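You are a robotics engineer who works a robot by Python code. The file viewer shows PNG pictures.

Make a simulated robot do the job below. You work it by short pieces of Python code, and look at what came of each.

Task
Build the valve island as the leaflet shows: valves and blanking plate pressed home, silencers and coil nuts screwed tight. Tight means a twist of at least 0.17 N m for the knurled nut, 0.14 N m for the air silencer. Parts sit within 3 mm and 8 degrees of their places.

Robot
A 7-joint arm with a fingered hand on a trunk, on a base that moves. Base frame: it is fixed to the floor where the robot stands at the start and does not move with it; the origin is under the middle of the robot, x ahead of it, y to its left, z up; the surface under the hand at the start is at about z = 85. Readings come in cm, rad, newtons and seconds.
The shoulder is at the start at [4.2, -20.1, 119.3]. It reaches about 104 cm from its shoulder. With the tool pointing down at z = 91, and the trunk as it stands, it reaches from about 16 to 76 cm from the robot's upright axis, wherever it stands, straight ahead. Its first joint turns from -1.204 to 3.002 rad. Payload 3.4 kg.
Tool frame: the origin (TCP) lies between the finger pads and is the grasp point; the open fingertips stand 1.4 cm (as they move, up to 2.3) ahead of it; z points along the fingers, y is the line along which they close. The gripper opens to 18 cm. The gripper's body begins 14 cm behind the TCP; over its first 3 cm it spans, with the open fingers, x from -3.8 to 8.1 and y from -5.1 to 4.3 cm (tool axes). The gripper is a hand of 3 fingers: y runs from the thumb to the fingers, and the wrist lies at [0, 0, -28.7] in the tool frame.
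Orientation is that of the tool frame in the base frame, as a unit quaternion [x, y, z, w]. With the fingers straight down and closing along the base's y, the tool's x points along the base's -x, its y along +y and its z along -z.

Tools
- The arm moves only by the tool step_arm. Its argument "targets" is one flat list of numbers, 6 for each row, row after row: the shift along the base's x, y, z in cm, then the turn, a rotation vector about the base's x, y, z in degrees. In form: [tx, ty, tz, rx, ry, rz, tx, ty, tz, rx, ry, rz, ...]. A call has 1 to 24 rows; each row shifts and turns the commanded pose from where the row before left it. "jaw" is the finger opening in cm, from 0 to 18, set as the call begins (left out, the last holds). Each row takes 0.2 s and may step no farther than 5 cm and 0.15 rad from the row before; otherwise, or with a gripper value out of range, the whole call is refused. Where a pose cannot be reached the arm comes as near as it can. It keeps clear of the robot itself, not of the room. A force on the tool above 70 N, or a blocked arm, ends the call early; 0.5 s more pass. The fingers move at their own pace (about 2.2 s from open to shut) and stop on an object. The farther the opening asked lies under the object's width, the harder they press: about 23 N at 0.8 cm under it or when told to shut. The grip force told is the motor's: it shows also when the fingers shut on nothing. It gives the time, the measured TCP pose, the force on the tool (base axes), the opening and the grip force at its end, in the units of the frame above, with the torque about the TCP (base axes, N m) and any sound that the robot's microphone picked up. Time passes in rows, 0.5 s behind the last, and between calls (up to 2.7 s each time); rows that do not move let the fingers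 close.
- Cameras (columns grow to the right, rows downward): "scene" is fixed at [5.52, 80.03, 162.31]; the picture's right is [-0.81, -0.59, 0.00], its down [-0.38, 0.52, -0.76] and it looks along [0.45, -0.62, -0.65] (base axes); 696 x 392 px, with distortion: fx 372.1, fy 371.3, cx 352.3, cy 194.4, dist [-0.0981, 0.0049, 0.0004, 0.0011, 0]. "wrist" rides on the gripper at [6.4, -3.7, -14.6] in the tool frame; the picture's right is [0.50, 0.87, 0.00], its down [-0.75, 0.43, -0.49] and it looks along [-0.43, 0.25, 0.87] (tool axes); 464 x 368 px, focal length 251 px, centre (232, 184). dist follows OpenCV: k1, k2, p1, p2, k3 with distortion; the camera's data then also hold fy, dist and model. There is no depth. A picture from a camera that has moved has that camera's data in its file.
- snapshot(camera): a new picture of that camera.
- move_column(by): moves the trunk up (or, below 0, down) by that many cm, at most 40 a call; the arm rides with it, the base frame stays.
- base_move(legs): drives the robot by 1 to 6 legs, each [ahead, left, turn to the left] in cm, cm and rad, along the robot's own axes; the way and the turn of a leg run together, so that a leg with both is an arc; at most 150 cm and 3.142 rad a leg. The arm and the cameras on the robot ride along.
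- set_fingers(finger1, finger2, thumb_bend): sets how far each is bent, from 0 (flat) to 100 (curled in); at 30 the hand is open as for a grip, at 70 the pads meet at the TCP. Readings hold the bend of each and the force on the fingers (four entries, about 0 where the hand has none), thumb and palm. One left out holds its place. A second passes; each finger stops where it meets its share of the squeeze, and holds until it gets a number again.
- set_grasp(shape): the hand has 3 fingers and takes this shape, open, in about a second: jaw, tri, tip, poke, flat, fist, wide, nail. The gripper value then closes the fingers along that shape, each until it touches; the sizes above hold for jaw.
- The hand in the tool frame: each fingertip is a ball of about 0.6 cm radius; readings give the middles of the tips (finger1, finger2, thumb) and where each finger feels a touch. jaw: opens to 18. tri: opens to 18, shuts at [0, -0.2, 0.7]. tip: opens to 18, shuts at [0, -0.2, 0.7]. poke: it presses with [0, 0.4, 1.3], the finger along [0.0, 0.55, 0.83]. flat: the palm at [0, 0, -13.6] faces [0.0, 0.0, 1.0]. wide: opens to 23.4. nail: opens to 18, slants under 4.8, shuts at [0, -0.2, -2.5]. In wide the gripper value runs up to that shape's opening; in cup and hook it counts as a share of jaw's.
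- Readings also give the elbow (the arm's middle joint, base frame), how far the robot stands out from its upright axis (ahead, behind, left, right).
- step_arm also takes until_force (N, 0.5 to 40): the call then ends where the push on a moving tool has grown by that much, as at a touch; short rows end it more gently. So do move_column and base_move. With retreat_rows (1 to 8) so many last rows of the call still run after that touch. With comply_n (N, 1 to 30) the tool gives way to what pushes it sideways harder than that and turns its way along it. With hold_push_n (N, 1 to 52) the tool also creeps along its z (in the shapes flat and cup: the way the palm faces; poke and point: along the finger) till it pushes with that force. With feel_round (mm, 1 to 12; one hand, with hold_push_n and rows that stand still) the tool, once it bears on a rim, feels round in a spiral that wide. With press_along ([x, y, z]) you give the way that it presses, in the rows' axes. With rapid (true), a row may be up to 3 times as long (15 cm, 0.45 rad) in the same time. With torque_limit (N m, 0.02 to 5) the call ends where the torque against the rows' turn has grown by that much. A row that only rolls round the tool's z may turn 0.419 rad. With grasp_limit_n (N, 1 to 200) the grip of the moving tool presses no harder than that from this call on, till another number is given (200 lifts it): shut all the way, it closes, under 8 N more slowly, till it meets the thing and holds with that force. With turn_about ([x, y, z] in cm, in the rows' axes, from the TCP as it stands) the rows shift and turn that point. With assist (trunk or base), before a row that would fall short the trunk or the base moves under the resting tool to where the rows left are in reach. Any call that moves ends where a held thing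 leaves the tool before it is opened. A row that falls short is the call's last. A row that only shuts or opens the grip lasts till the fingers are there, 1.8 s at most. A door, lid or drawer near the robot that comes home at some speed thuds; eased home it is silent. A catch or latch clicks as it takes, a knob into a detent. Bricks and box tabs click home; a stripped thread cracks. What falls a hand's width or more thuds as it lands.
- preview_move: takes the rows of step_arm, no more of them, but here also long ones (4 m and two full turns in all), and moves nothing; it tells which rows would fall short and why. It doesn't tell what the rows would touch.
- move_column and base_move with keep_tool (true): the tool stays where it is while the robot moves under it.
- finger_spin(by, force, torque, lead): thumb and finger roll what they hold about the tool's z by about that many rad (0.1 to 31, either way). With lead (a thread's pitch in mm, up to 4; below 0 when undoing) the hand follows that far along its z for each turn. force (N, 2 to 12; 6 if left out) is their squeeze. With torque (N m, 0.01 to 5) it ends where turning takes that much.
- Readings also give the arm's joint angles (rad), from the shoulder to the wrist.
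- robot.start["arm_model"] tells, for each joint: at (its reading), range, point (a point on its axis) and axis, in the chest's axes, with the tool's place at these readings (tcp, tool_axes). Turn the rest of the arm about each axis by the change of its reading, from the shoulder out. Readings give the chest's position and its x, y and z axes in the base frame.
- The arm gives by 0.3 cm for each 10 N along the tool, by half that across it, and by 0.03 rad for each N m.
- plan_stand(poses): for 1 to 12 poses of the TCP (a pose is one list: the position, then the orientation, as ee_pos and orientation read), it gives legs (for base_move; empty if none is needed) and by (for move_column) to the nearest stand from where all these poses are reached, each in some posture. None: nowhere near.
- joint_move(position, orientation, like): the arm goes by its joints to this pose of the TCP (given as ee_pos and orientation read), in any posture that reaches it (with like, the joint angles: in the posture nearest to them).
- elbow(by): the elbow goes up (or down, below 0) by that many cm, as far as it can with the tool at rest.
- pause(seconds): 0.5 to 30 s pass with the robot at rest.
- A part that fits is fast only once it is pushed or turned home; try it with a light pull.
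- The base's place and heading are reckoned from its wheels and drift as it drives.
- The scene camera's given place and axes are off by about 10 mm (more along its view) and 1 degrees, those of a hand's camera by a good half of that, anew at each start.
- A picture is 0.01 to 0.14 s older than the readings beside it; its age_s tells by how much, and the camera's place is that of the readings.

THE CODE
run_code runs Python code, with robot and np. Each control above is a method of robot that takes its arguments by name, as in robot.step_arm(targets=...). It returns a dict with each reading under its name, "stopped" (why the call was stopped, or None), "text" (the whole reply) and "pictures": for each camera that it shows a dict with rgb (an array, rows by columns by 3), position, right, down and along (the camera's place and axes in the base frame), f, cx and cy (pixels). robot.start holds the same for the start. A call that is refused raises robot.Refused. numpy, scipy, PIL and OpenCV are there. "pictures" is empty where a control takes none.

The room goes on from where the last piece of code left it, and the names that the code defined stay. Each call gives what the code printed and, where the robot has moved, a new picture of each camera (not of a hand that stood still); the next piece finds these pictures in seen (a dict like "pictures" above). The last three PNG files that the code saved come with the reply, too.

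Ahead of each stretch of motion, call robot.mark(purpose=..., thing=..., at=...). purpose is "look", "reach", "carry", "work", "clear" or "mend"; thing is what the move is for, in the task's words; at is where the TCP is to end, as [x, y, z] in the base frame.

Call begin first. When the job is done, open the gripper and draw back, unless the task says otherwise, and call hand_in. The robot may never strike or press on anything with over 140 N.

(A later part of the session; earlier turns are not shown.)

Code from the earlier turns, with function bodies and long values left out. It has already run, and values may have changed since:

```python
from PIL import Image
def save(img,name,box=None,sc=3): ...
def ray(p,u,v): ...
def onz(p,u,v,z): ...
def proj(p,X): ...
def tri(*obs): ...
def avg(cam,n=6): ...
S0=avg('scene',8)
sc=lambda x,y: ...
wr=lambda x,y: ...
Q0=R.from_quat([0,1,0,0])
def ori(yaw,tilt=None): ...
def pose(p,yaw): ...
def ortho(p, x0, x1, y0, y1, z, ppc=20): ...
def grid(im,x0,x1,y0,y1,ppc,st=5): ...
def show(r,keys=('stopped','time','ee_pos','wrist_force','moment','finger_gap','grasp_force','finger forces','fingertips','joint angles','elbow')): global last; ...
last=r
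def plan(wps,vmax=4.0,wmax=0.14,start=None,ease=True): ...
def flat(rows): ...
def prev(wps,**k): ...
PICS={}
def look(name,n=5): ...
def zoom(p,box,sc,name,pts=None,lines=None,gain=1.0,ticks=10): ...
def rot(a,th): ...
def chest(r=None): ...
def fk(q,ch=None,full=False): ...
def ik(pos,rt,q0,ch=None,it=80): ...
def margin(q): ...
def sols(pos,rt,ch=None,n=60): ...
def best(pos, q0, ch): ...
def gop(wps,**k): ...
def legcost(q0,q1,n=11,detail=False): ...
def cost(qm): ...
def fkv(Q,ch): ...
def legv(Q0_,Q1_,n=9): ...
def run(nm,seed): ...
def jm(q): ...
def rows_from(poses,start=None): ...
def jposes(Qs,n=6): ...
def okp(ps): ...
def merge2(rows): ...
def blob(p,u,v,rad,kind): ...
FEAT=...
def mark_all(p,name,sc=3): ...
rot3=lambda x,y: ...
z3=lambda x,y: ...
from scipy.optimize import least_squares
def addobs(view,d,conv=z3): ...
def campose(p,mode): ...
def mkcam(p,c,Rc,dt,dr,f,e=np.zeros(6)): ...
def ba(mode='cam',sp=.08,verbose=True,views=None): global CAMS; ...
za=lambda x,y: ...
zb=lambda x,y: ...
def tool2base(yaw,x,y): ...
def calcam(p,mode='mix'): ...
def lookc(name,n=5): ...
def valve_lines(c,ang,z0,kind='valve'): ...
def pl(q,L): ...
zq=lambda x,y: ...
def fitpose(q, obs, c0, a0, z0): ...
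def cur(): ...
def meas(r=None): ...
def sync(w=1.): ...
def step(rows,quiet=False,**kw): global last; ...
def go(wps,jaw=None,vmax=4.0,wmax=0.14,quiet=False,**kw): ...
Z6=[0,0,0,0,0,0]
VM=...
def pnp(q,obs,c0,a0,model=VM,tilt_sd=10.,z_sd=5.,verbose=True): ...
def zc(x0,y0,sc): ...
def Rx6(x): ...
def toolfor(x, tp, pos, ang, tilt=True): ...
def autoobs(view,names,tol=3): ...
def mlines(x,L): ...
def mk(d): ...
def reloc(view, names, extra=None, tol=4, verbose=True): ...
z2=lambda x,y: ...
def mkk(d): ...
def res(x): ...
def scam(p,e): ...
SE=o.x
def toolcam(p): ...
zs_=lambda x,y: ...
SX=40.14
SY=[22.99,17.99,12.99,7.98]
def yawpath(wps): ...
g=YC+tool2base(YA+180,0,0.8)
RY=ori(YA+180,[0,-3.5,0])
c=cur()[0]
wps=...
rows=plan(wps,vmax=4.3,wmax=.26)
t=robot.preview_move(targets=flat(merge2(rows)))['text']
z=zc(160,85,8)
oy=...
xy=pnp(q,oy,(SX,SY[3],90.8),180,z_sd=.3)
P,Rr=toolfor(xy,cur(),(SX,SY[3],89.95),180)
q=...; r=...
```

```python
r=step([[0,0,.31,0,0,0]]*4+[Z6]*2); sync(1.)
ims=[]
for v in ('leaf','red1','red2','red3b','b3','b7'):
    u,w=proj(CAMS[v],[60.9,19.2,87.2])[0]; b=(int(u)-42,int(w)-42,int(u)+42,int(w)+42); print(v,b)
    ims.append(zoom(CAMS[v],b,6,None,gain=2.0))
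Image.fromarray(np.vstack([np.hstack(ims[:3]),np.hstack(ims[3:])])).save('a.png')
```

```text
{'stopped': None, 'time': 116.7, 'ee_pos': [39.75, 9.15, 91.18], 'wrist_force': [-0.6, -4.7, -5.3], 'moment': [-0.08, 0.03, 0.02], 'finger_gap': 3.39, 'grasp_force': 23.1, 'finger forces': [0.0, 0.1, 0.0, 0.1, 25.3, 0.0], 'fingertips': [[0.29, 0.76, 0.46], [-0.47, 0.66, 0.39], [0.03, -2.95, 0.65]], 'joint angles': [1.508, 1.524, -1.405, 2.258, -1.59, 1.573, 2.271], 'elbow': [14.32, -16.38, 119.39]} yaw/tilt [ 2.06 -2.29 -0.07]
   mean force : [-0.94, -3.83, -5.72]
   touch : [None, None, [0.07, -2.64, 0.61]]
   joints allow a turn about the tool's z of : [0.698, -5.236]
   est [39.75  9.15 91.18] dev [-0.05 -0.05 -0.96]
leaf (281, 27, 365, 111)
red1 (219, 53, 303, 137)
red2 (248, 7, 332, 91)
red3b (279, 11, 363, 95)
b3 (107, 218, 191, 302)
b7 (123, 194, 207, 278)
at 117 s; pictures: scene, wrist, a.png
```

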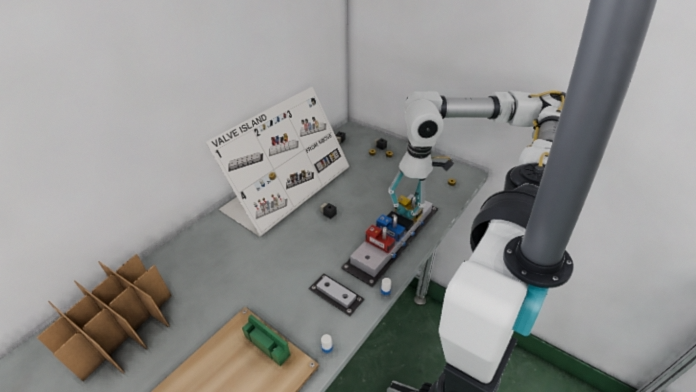

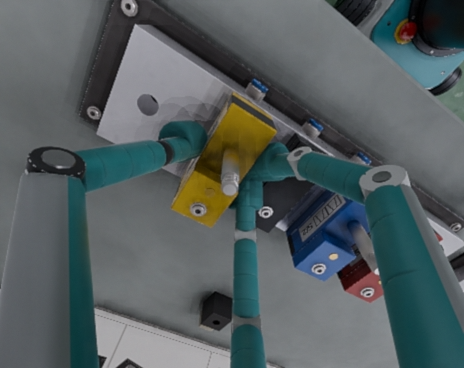

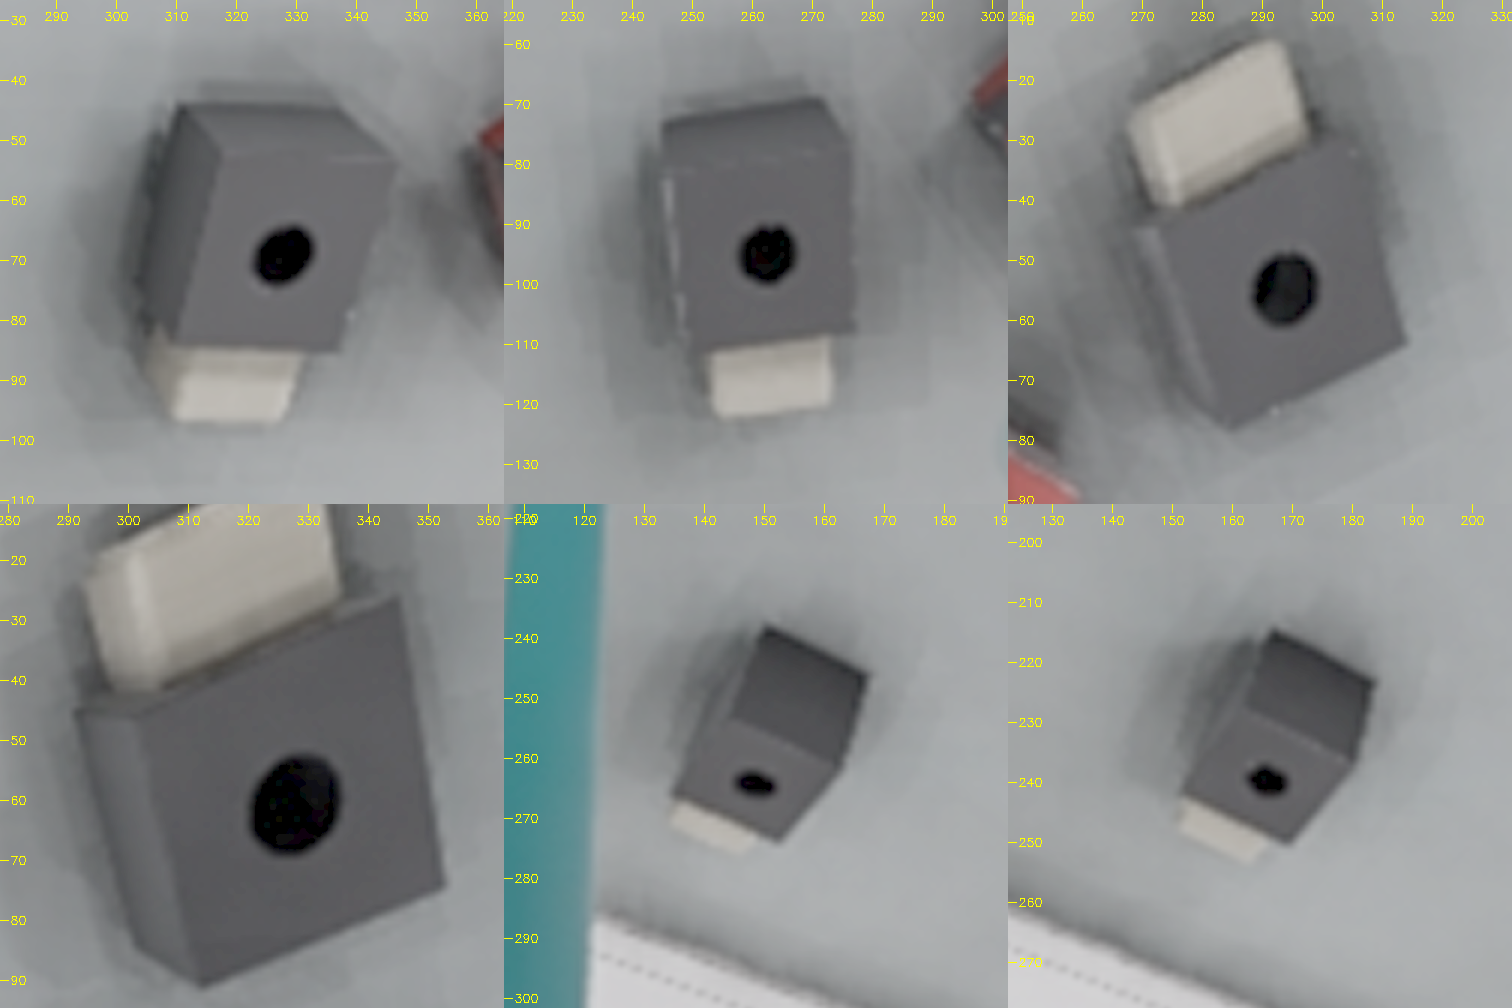

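```python
def zo(x0,y0,sc,ox,oy): 
    f=zc(x0,y0,sc); return lambda x,y:f(x-ox,y-oy)
CO={'leaf':(zo(281,27,6,0,0),{'r-':(222,155),'r+':(398,160),'f-':(172,347),'f+':(341,352),'rb-':(179,103),'rb+':(338,108),'hole':(284,255),'c-':(172,421),'c+':(286,421)}),
'red1':(zo(219,53,6,504,0),{'r-':(668,175),'r+':(852,150),'f-':(692,352),'f+':(857,332),'rb-':(662,124),'rb+':(823,97),'hole':(768,254),'c-':(715,419),'c+':(834,405)}),
'red2':(zo(248,7,6,1008,0),{'f+':(1160,222),'f-':(1352,135),'r+':(1232,431),'r-':(1409,344),'hole':(1286,289),'fb+':(1132,226),'c+':(1145,105),'c-':(1279,37)}),
'red3b':(zo(279,11,6,0,504),{'f+':(135,712),'f-':(400,594),'r+':(203,989),'r-':(447,886),'hole':(295,804),'fb+':(74,709),'rb+':(138,945)}),
'b3':(zo(107,218,6,504,504),{'rb-':(765,625),'rb+':(868,674),'r-':(732,720),'r+':(843,768),'f-':(672,797),'f+':(780,843),'hole':(755,783)})}
def mkc(d):
    Lf,Lr,Wd,H,Lc,Wc,Hc=d
    return {'r-':(-Lr,-Wd,H),'r+':(-Lr,Wd,H),'f-':(Lf,-Wd,H),'f+':(Lf,Wd,H),'hole':(0,0,H),'rb-':(-Lr,-Wd,0),'rb+':(-Lr,Wd,0),'fb+':(Lf,Wd,0),'fb-':(Lf,-Wd,0),'c-':(Lc,-Wc,Hc),'c+':(Lc,Wc,Hc)}
def res(x):
    M=mkc(x[:7]); out=[]
    for v,(f,o) in CO.items(): out.append((proj(CAMS[v],Rx6([0,0,0,x[10],0,0]).apply([M[k] for k in o])+x[7:10])-np.array([f(*w) for w in o.values()])).ravel()/.35)
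    return np.concatenate(out)
o=least_squares(res,[1.5,1.5,1.4,2.8,3,1,2.5,60.5,19.2,85.3,0],loss='soft_l1'); print(o.x,np.sqrt(np.mean(o.fun**2))*.35)
CM=mkc(o.x[:7]); C1=o.x[7:]
q=CAMS['red3b']; print('hole dia',15.2/q['f']*np.dot(FEAT['c1'][0]-q['position'],q['along']))
q=CAMS['y4']; d=np.dot(np.array([38.95,7.98,95])-q['position'],q['along']); print('stem dia',150/8/q['f']*d,'top',115/8/q['f']*(d-.6))
# far coils
ims=[]
for v,X in (('W0',(68.5,-21.3,87)),('W0',(84,-15.8,87)),('hi',(84,-15.8,87)),('leaf',(84,-15.8,87)),('hi',(68.5,-21.3,87)),('W1',(68.5,-21.3,87))):
    u,w=proj(CAMS[v],X)[0]; b=(int(u)-25,int(w)-25,int(u)+25,int(w)+25); print(v,b)
    ims.append(zoom(CAMS[v],b,10,None,gain=2.0))
Image.fromarray(np.vstack([np.hstack(ims[:3]),np.hstack(ims[3:])])).save('a.png')
```

```text
[ 1.484  1.432  1.356  2.886  2.874  0.982  2.491 60.527 19.214 85.287 -2.072] 0.38704814425393685
hole dia 0.9712679100348124
stem dia 0.8804787296241307 top 0.6406238907732065
W0 (169, 130, 219, 180)
W0 (162, 186, 212, 236)
hi (117, 192, 167, 242)
leaf (45, 194, 95, 244)
hi (73, 137, 123, 187)
W1 (-26, 4, 24, 54)
at 117 s; pictures: a.png
```

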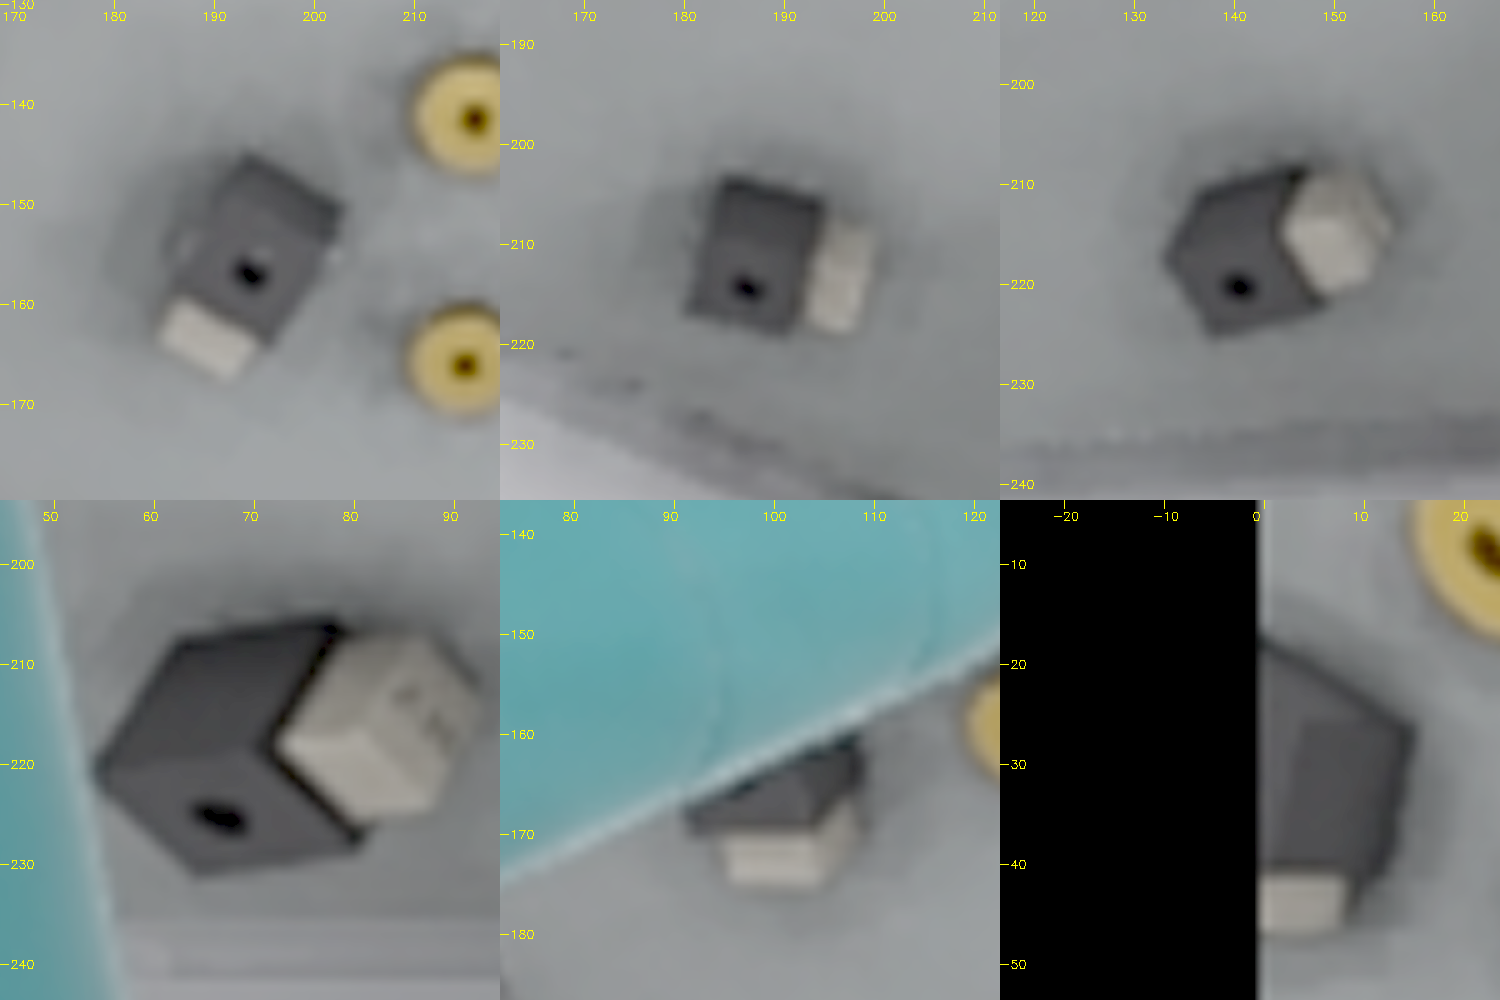

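```python
def vline(obs):
    A=[];b=[]
    for p,u,v in obs:
        o,d=ray(p,u,v); n=np.array([-d[1],d[0]]); n/=np.linalg.norm(n); A.append(n); b.append(n@o[:2])
    x=np.linalg.lstsq(np.array(A),np.array(b),rcond=None)[0]; return x,np.array(A)@x-b
SC0=scam(S0,SE)
a=zoom(SC0,(325,60,385,140),8,None,gain=1.2); b=zoom(CAMS['hi'],(55,215,125,295),8,None,gain=1.2); c_=zoom(CAMS['W0'],(65,185,145,265),8,None,gain=1.2)
Image.fromarray(np.hstack([a,b,c_])).save('a.png')
f=zo(169,130,10,0,0); c2=pnp(CAMS['W0'],{k:f(*v) for k,v in {'hole':(251,273),'rb-':(247,152),'rb+':(346,205),'f+':(270,350),'c-':(157,340),'c+':(232,382)}.items()},(68.5,-21.3,85.29),0,CM,tilt_sd=.01,z_sd=.05)
f=zo(45,194,10,0,500); c3=pnp(CAMS['leaf'],{k:f(*v) for k,v in {'hole':(220,818),'r+':(92,772),'r-':(197,882),'f-':(365,848),'f+':(257,747),'rb+':(178,638),'fb+':(333,614)}.items()},(84,-15.8,85.29),100,CM,tilt_sd=.01,z_sd=.05)
f=zo(162,186,10,500,0); pnp(CAMS['W0'],{k:f(*v) for k,v in {'hole':(748,288),'r-':(683,314),'f-':(792,339),'rb+':(722,175),'fb+':(827,200)}.items()},(84,-15.8,85.29),100,CM,tilt_sd=.01,z_sd=.05)
```

```text
pnp [ 68.336 -21.339  85.288  -3.233   0.     -0.   ] res [ 0.1  0.1 -0.1 -0.5 -0.   0.1  0.2  0.2 -0.   0.1 -0.1 -0. ]
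pnp [ 84.005 -15.735  85.278 102.206  -0.     -0.   ] res [ 0.5 -0.2 -0.6  0.3  0.4 -0.3 -0.3  0.7 -0.3  0.2 -0.  -0.2  0.4 -0.5]
pnp [ 84.004 -15.927  85.287 102.711   0.     -0.   ] res [-0.1  0.1 -0.   0.2 -0.   0.3 -0.  -0.3  0.1 -0.2]
at 117 s; pictures: a.png
```

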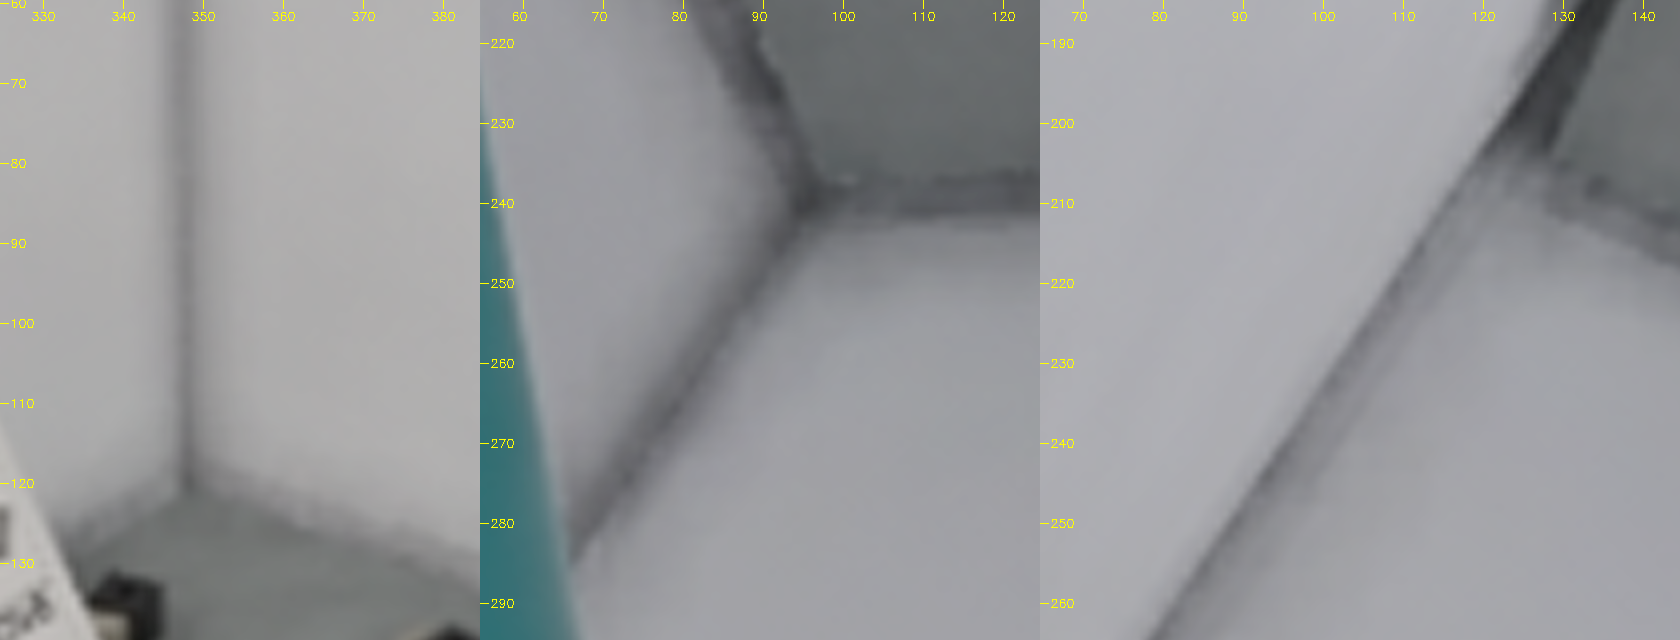

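```python
print(vline([(SC0,347.8,70),(SC0,347.8,110),(CAMS['hi'],70,278),(CAMS['hi'],87,252),(CAMS['W0'],80,263),(CAMS['W0'],108,221)]))
print('table corner',onz(CAMS['hi'],97,238,85.29),onz(CAMS['W0'],128,204,85.29),onz(SC0,348.3,121.5,85.29))
print(last['stands out'],last['elbow'],last['robot x, y, heading'])
```

```text
(array([ 92.764, -32.473]), array([ 0.084, -0.032, -0.08 ,  0.016,  0.006,  0.009]))
table corner [ 90.905 -30.597  85.29 ] [ 90.725 -30.359  85.29 ] [ 90.228 -29.395  85.29 ]
[42.7, 27.7, 27.1, 66.5] [14.32, -16.38, 119.39] [5.34, 42.05, 0.002]
at 117 s; pictures: none, as the robot has not moved
```

```python
robot.mark(purpose='clear',thing='yellow valve',at=[39.8,9.2,98])
r=robot.set_fingers(finger1=63.5,finger2=63.5,thumb_bend=44); show(r); sync(1.); print(r['bend'])
if max(r['finger forces'])<3:
    h=np.radians(C1[3]); g=C1[:2]-1.53*np.array([np.cos(h),np.sin(h)]); print(g)
    robot.mark(purpose='reach',thing='coil',at=[g[0],g[1],87.8])
    c=cur()[0]
    r=gop([(c+[0,.1,3.5],None),(c+[1,.3,7],4),((52,14,97.5),55),((g[0],g[1],91.5),C1[3]+90)],vmax=3.5)
    q=lookc('c1a'); t,rt=cur(); tips=t+rt.apply(np.array(last['fingertips']))
    zoom(q,(130,60,340,260),6,'a.png',pts=proj(q,np.vstack([Rx6([0,0,0,C1[3],0,0]).apply(list(CM.values()))+C1[:3],tips])),gain=1.6)
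```

```text
{'stopped': None, 'time': 117.6, 'ee_pos': [39.82, 9.37, 91.24], 'wrist_force': [0.6, 0.2, -0.8], 'moment': [-0.02, -0.04, 0.0], 'finger_gap': 6.31, 'grasp_force': 0.0, 'finger forces': [0.0, 0.0, 0.0, 0.0, 0.0, 0.1], 'fingertips': [[2.06, 1.09, 0.67], [-2.11, 1.11, 0.71], [-0.02, -6.4, 0.71]], 'joint angles': [1.51, 1.525, -1.403, 2.258, -1.585, 1.573, 2.267], 'elbow': [14.32, -16.38, 119.39]} yaw/tilt [ 2.18 -2.52  0.16]
   mean force : [0.09, -0.78, -1.68]
[62.0, 62.0, 44.0]
[58.998 19.269]
{'stopped': None, 'time': 121.0, 'ee_pos': [59.06, 19.21, 91.62], 'wrist_force': [0.5, -0.6, -0.6], 'moment': [-0.04, -0.02, -0.01], 'finger_gap': 6.3, 'grasp_force': 0.0, 'finger forces': [0.0, 0.1, 0.0, 0.0, 0.1, 0.0], 'fingertips': [[2.06, 1.1, 0.7], [-1.93, 1.07, 0.72], [-0.02, -6.4, 0.71]], 'joint angles': [1.522, 0.918, -1.382, 1.677, -1.642, 1.672, 0.787], 'elbow': [34.89, -6.82, 117.51]} yaw/tilt [87.81 -0.16 -0.17]
   joints allow a turn about the tool's z of : [2.269, -3.665]
   est [59.011 19.257 91.524] dev [ 0.062 -0.059  0.12 ]
at 121 s; pictures: scene, wrist, a.png
```

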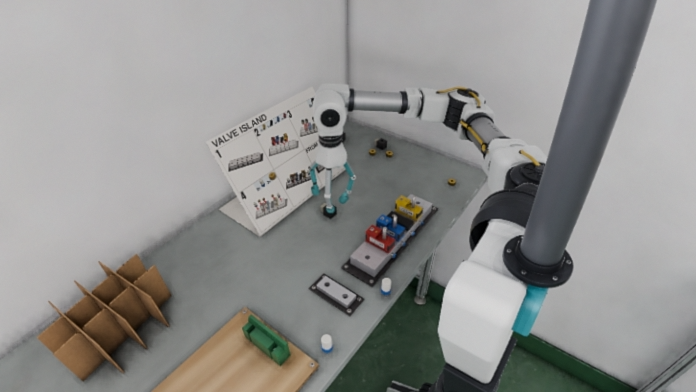

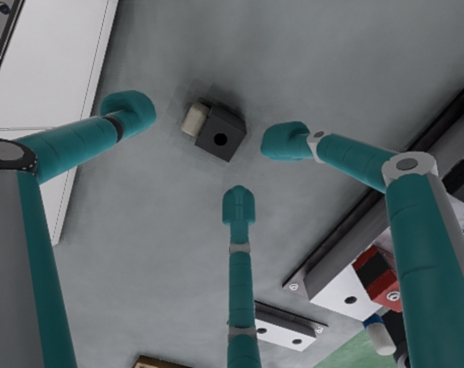

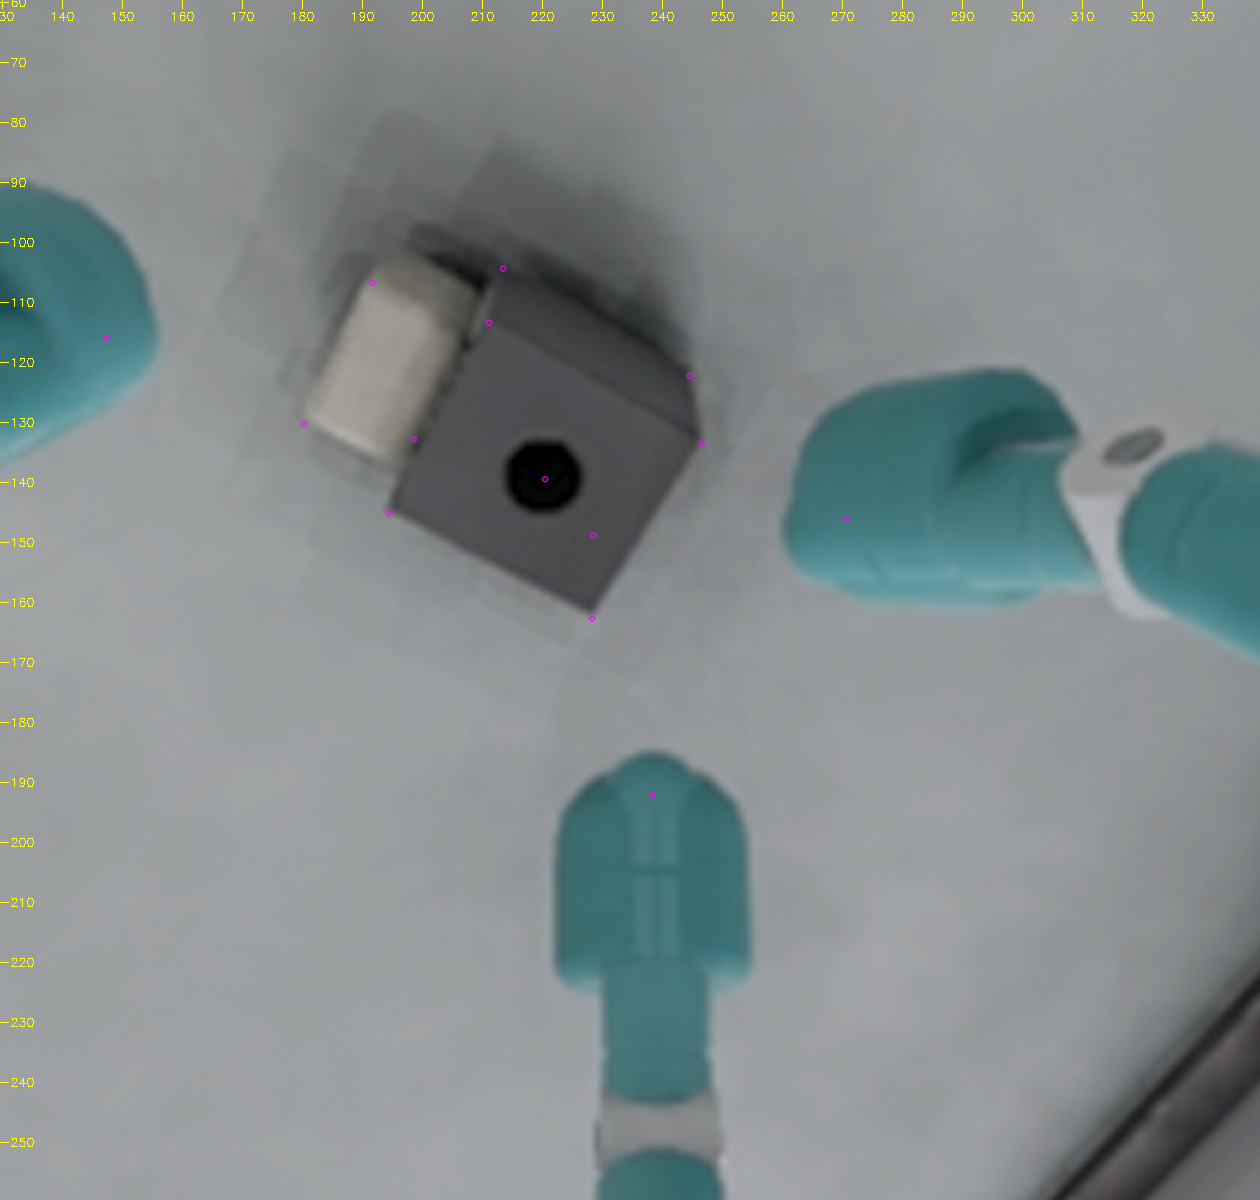

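```python
r=go([((g[0]-.1,g[1],87.8),C1[3]+90)],vmax=1.1,quiet=True,grasp_limit_n=12)
r=robot.set_fingers(finger1=70,finger2=70,thumb_bend=62); show(r); print(r['bend'])
q=lookc('c1b'); zoom(q,(150,85,300,235),8,'a.png',gain=1.6)
```

```text
{'stopped': None, 'time': 124.0, 'ee_pos': [58.94, 19.17, 87.8], 'wrist_force': [0.5, 0.5, -0.5], 'moment': [0.0, 0.01, 0.0], 'finger_gap': 3.79, 'grasp_force': 8.8, 'finger forces': [4.5, 4.2, 0.0, 0.0, 8.6, 0.0], 'fingertips': [[0.88, 0.51, 0.81], [-0.86, 0.42, 0.78], [-0.06, -4.73, 0.66]], 'joint angles': [1.464, 0.922, -1.401, 1.677, -1.681, 1.613, 0.777], 'elbow': [34.63, -6.72, 115.66]} yaw/tilt [88.22 -0.08 -0.24]
   mean force : [0.2, -0.05, 0.09]
   touch : [[0.91, 0.13, 0.8], [-0.94, 0.08, 0.78], [0.03, -4.25, 0.69]]
[68.0, 68.0, 52.0]
at 124 s; pictures: scene, wrist, a.png
```

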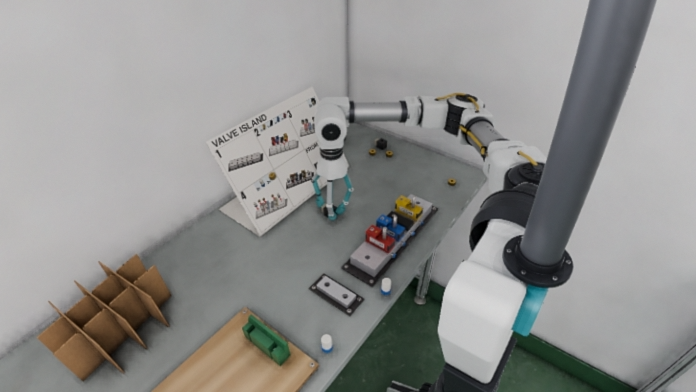

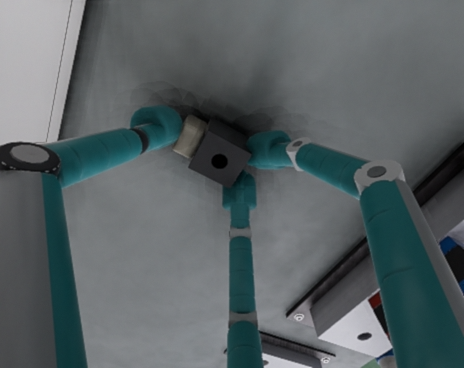

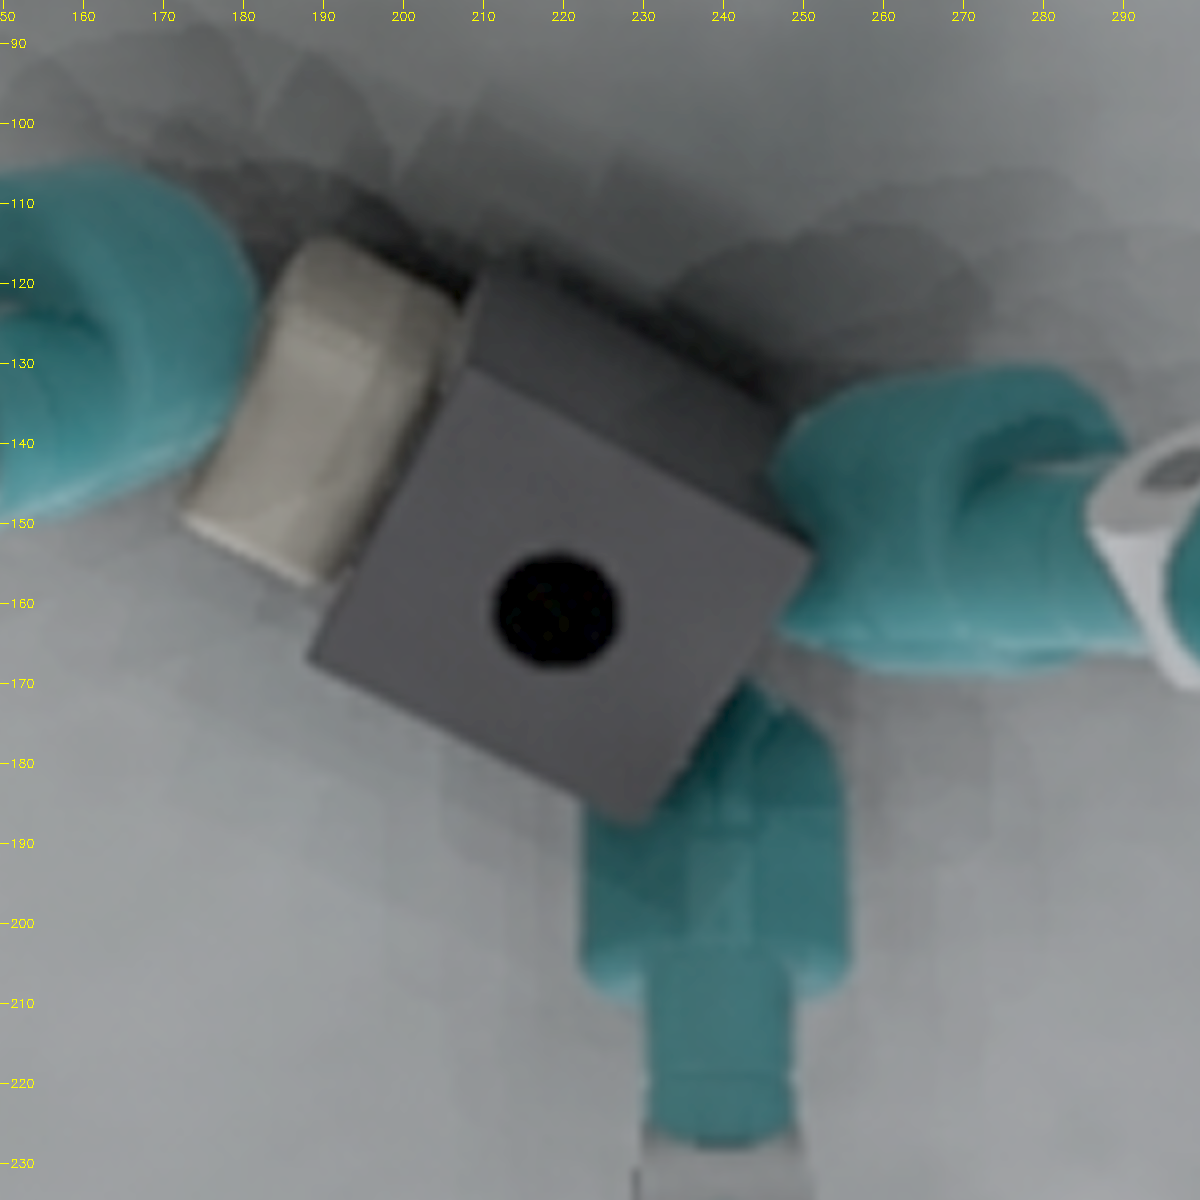

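```python
z=zc(150,85,8); oc={k:z(*v) for k,v in {'hole':(556,611),'f-':(470,364),'f+':(304,660),'r-':(818,552),'r+':(641,831),'fb-':(495,256),'c+':(180,519)}.items()}
xc=pnp(q,oc,(60.5,19.2,85.29),-2,CM,tilt_sd=1.5,z_sd=.15)
ST=[np.array([38.95,22.98]),np.array([38.95,17.99]),None,np.array([38.95,7.98])]
P,Rr=toolfor(xc,PICS['c1b']['tcp'],(*ST[0],96.4),180); print(P,(Rr*Q0.inv()).as_euler('zyx',degrees=True))
robot.mark(purpose='carry',thing='coil',at=list(map(float,P)))
c=cur()[0]
wps=[(c+[-.1,0,2.5],None),((55,20,97),140),((47,22,100.3),215),((P[0]+.8,P[1],P[2]+.9),Rr),(P,Rr)]
r=gop(wps,vmax=3,wmax=.22,rapid=True)
q=lookc('c1c'); zoom(q,(0,0,464,368),3,'a.png',ticks=20,pts=proj(q,[FEAT[k][0] for k in FEAT if k[:2] in('ho','m_','sm','cL','cR','R_','K_')]))
zoom(q,(150,85,300,235),8,'b.png',gain=1.6)
```

```text
pnp [60.245 19.182 85.349 -1.62  -0.097  0.571] res [ 0.7 -0.1 -0.1 -0.   0.5  0.3 -0.1  0.2 -0.4 -0.7  0.4  0.3 -1.1  0. ]
[40.316 22.956 98.841] [-90.394   0.585  -0.065]
{'stopped': None, 'time': 127.9, 'ee_pos': [40.26, 23.07, 98.71], 'wrist_force': [0.1, -0.1, -0.1], 'moment': [0.0, -0.02, 0.01], 'finger_gap': 3.77, 'grasp_force': 9.1, 'finger forces': [4.6, 4.5, 0.1, 0.1, 9.1, 0.0], 'fingertips': [[0.85, 0.44, 0.77], [-0.89, 0.38, 0.79], [0.02, -4.8, 0.67]], 'joint angles': [1.573, 1.044, -1.243, 2.234, -1.417, 1.812, -1.93], 'elbow': [31.31, -9.99, 119.21]} yaw/tilt [-90.33   0.81   0.16]
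   touch : [[0.92, 0.07, 0.82], [-0.85, 0.0, 0.76], [0.01, -4.42, 0.76]]
   joints allow a turn about the tool's z of : [4.887, -1.047]
   est [40.305 22.979 98.815] dev [-0.056  0.114 -0.131]
at 128 s; pictures: scene, wrist, a.png, b.png
```

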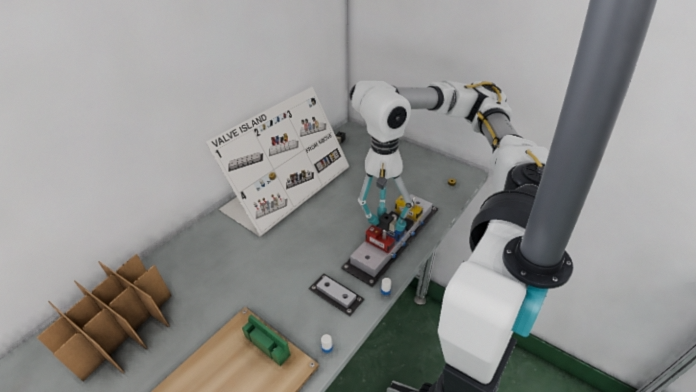

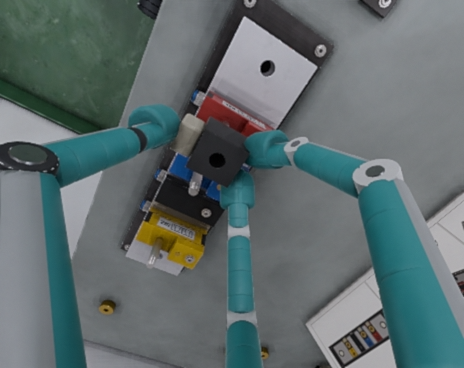

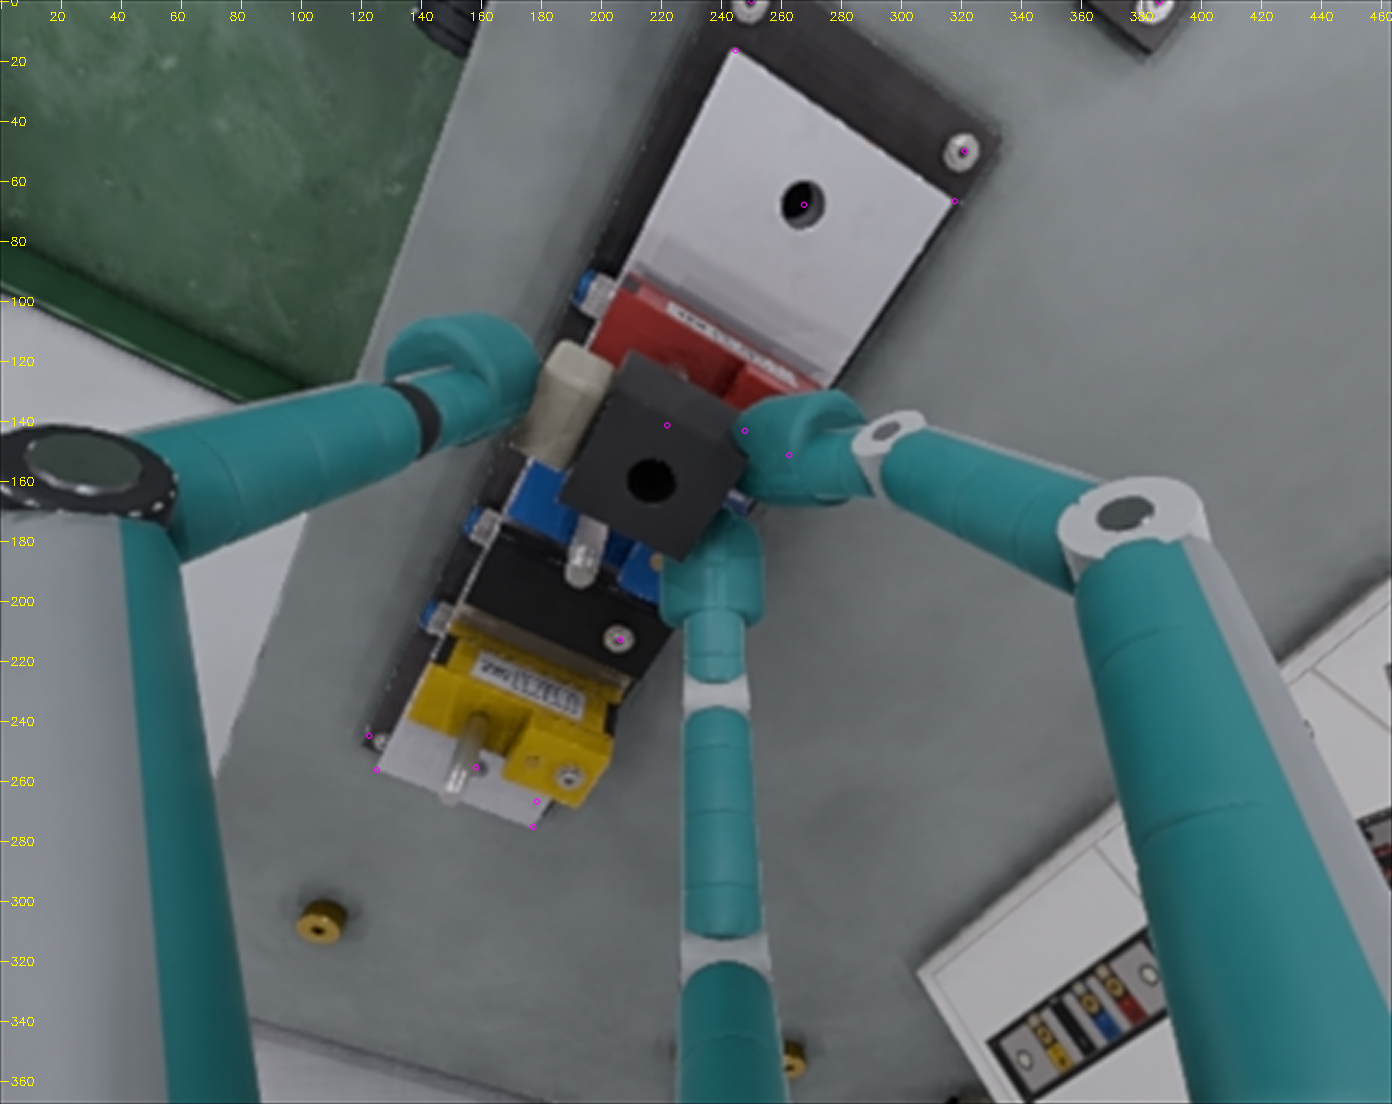

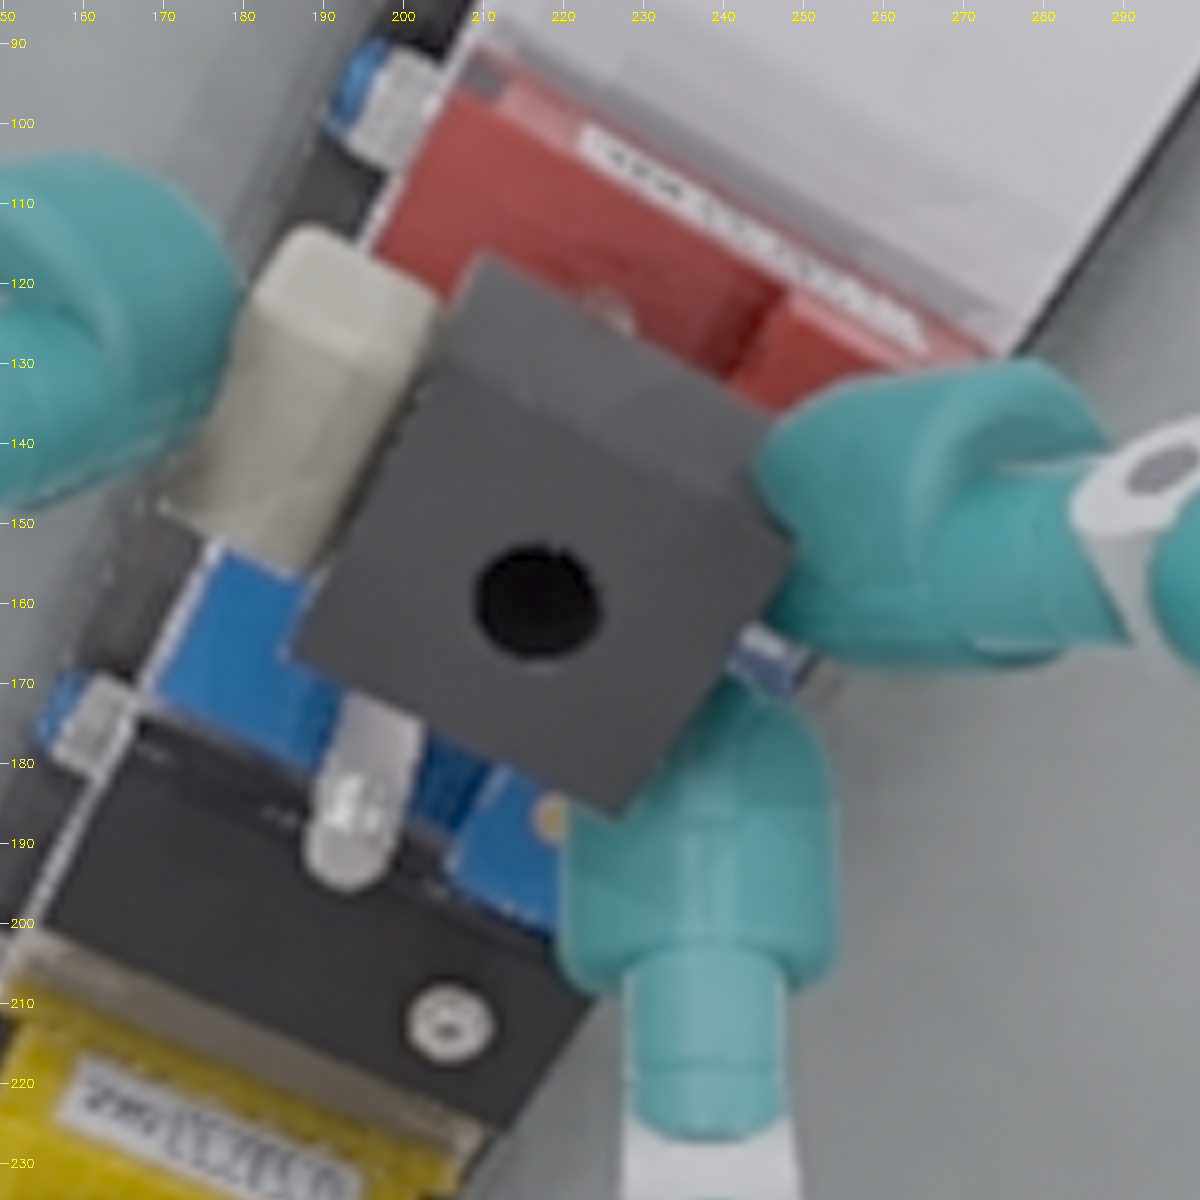

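```python
FEAT['B_stem']=(np.array([38.99,17.99,95.66]),0,None)
q=reloc('c1c',['holeL','m_s2','K_btn'],extra={'cLF':z3(735,47),'cLB':z3(955,201),'cRB':z3(531,827),'cRF':z3(376,768)})
print('blue stem',tri((q,*z(347,859)),(CAMS['b7'],*zc(180,30,8)(708,612))))
oc={k:z(*v) for k,v in {'hole':(539,602),'f-':(453,353),'f+':(287,652),'r-':(798,543),'r+':(617,822),'fb-':(483,248),'c+':(160,507)}.items()}
xc=pnp(q,oc,(38.95,23,cur()[0][2]-2.47),180,CM,tilt_sd=1.5,z_sd=.12)
P,Rr=toolfor(xc,cur(),(*ST[0],95.9),180,tilt=False); print(P,(Rr*Q0.inv()).as_euler('zyx',degrees=True))
```

```text
reloc [ 0.026 -0.005 -0.004] [0.003 0.007 0.075] {'holeL': [0.2, -0.1], 'm_s2': [0.7, -0.4], 'K_btn': [0.1, -0.0], 'cLF': [-0.2, 0.8], 'cLB': [-0.4, -0.2], 'cRB': [0.1, -0.3], 'cRF': [-0.3, 0.3]}
blue stem (array([39.023, 17.958, 95.651]), [0.02, 0.02])
pnp [ 38.815  23.032  96.394 179.407  -0.111  -0.009] res [ 0.5 -0.1 -0.2  0.1  0.3 -0.1 -0.1  0.4  0.1 -0.6  0.2  0.4 -0.8 -0. ]
[40.44  22.942 98.321] [-89.787   0.629  -0.025]
at 128 s; pictures: none, as the robot has not moved
```

```python
robot.mark(purpose='carry',thing='coil',at=list(map(float,P-[0,0,4.1])))
rows=np.vstack([plan([(P,Rr)],vmax=.3,ease=False),[[0,0,-.2,0,0,0]]*4,[[0,0,-.4,0,0,0]]*9])
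r=step(rows,until_force=4)
print('bottom z',meas()[0][2]-(P[2]-95.9))
q=lookc('c1d'); zoom(q,(150,85,300,235),8,'b.png',gain=1.6)
```

```text
{'stopped': "stopped in row 15: the force on the tool changed by as much as was asked; the commanded pose now lies on the row's line, as far along as the tool got", 'time': 131.8, 'ee_pos': [40.44, 23.03, 94.18], 'wrist_force': [1.4, 0.2, 1.9], 'moment': [0.02, 0.06, 0.04], 'finger_gap': 3.77, 'grasp_force': 9.6, 'finger forces': [5.0, 5.2, 0.0, 0.0, 8.8, 0.0], 'fingertips': [[0.85, 0.44, 0.77], [-0.77, 0.33, 0.81], [0.02, -4.8, 0.67]], 'joint angles': [1.482, 1.063, -1.279, 2.251, -1.52, 1.745, -1.958], 'elbow': [30.57, -10.44, 117.38]} yaw/tilt [-89.84   1.13   0.16]
   touch : [[0.84, -0.03, 0.72], [-0.78, 0.0, 0.84], [0.01, -4.39, 0.79]]
   joints allow a turn about the tool's z of : [4.887, -1.047]
   stopped in row 15 : the force on the tool changed by as much as was asked; the commanded pose now lies on the row's line, as far along as the tool got
   est [40.44 23.03 94.18] dev [-0.     0.088  0.259]
bottom z 91.7593250968235
at 132 s; pictures: scene, wrist, b.png
```

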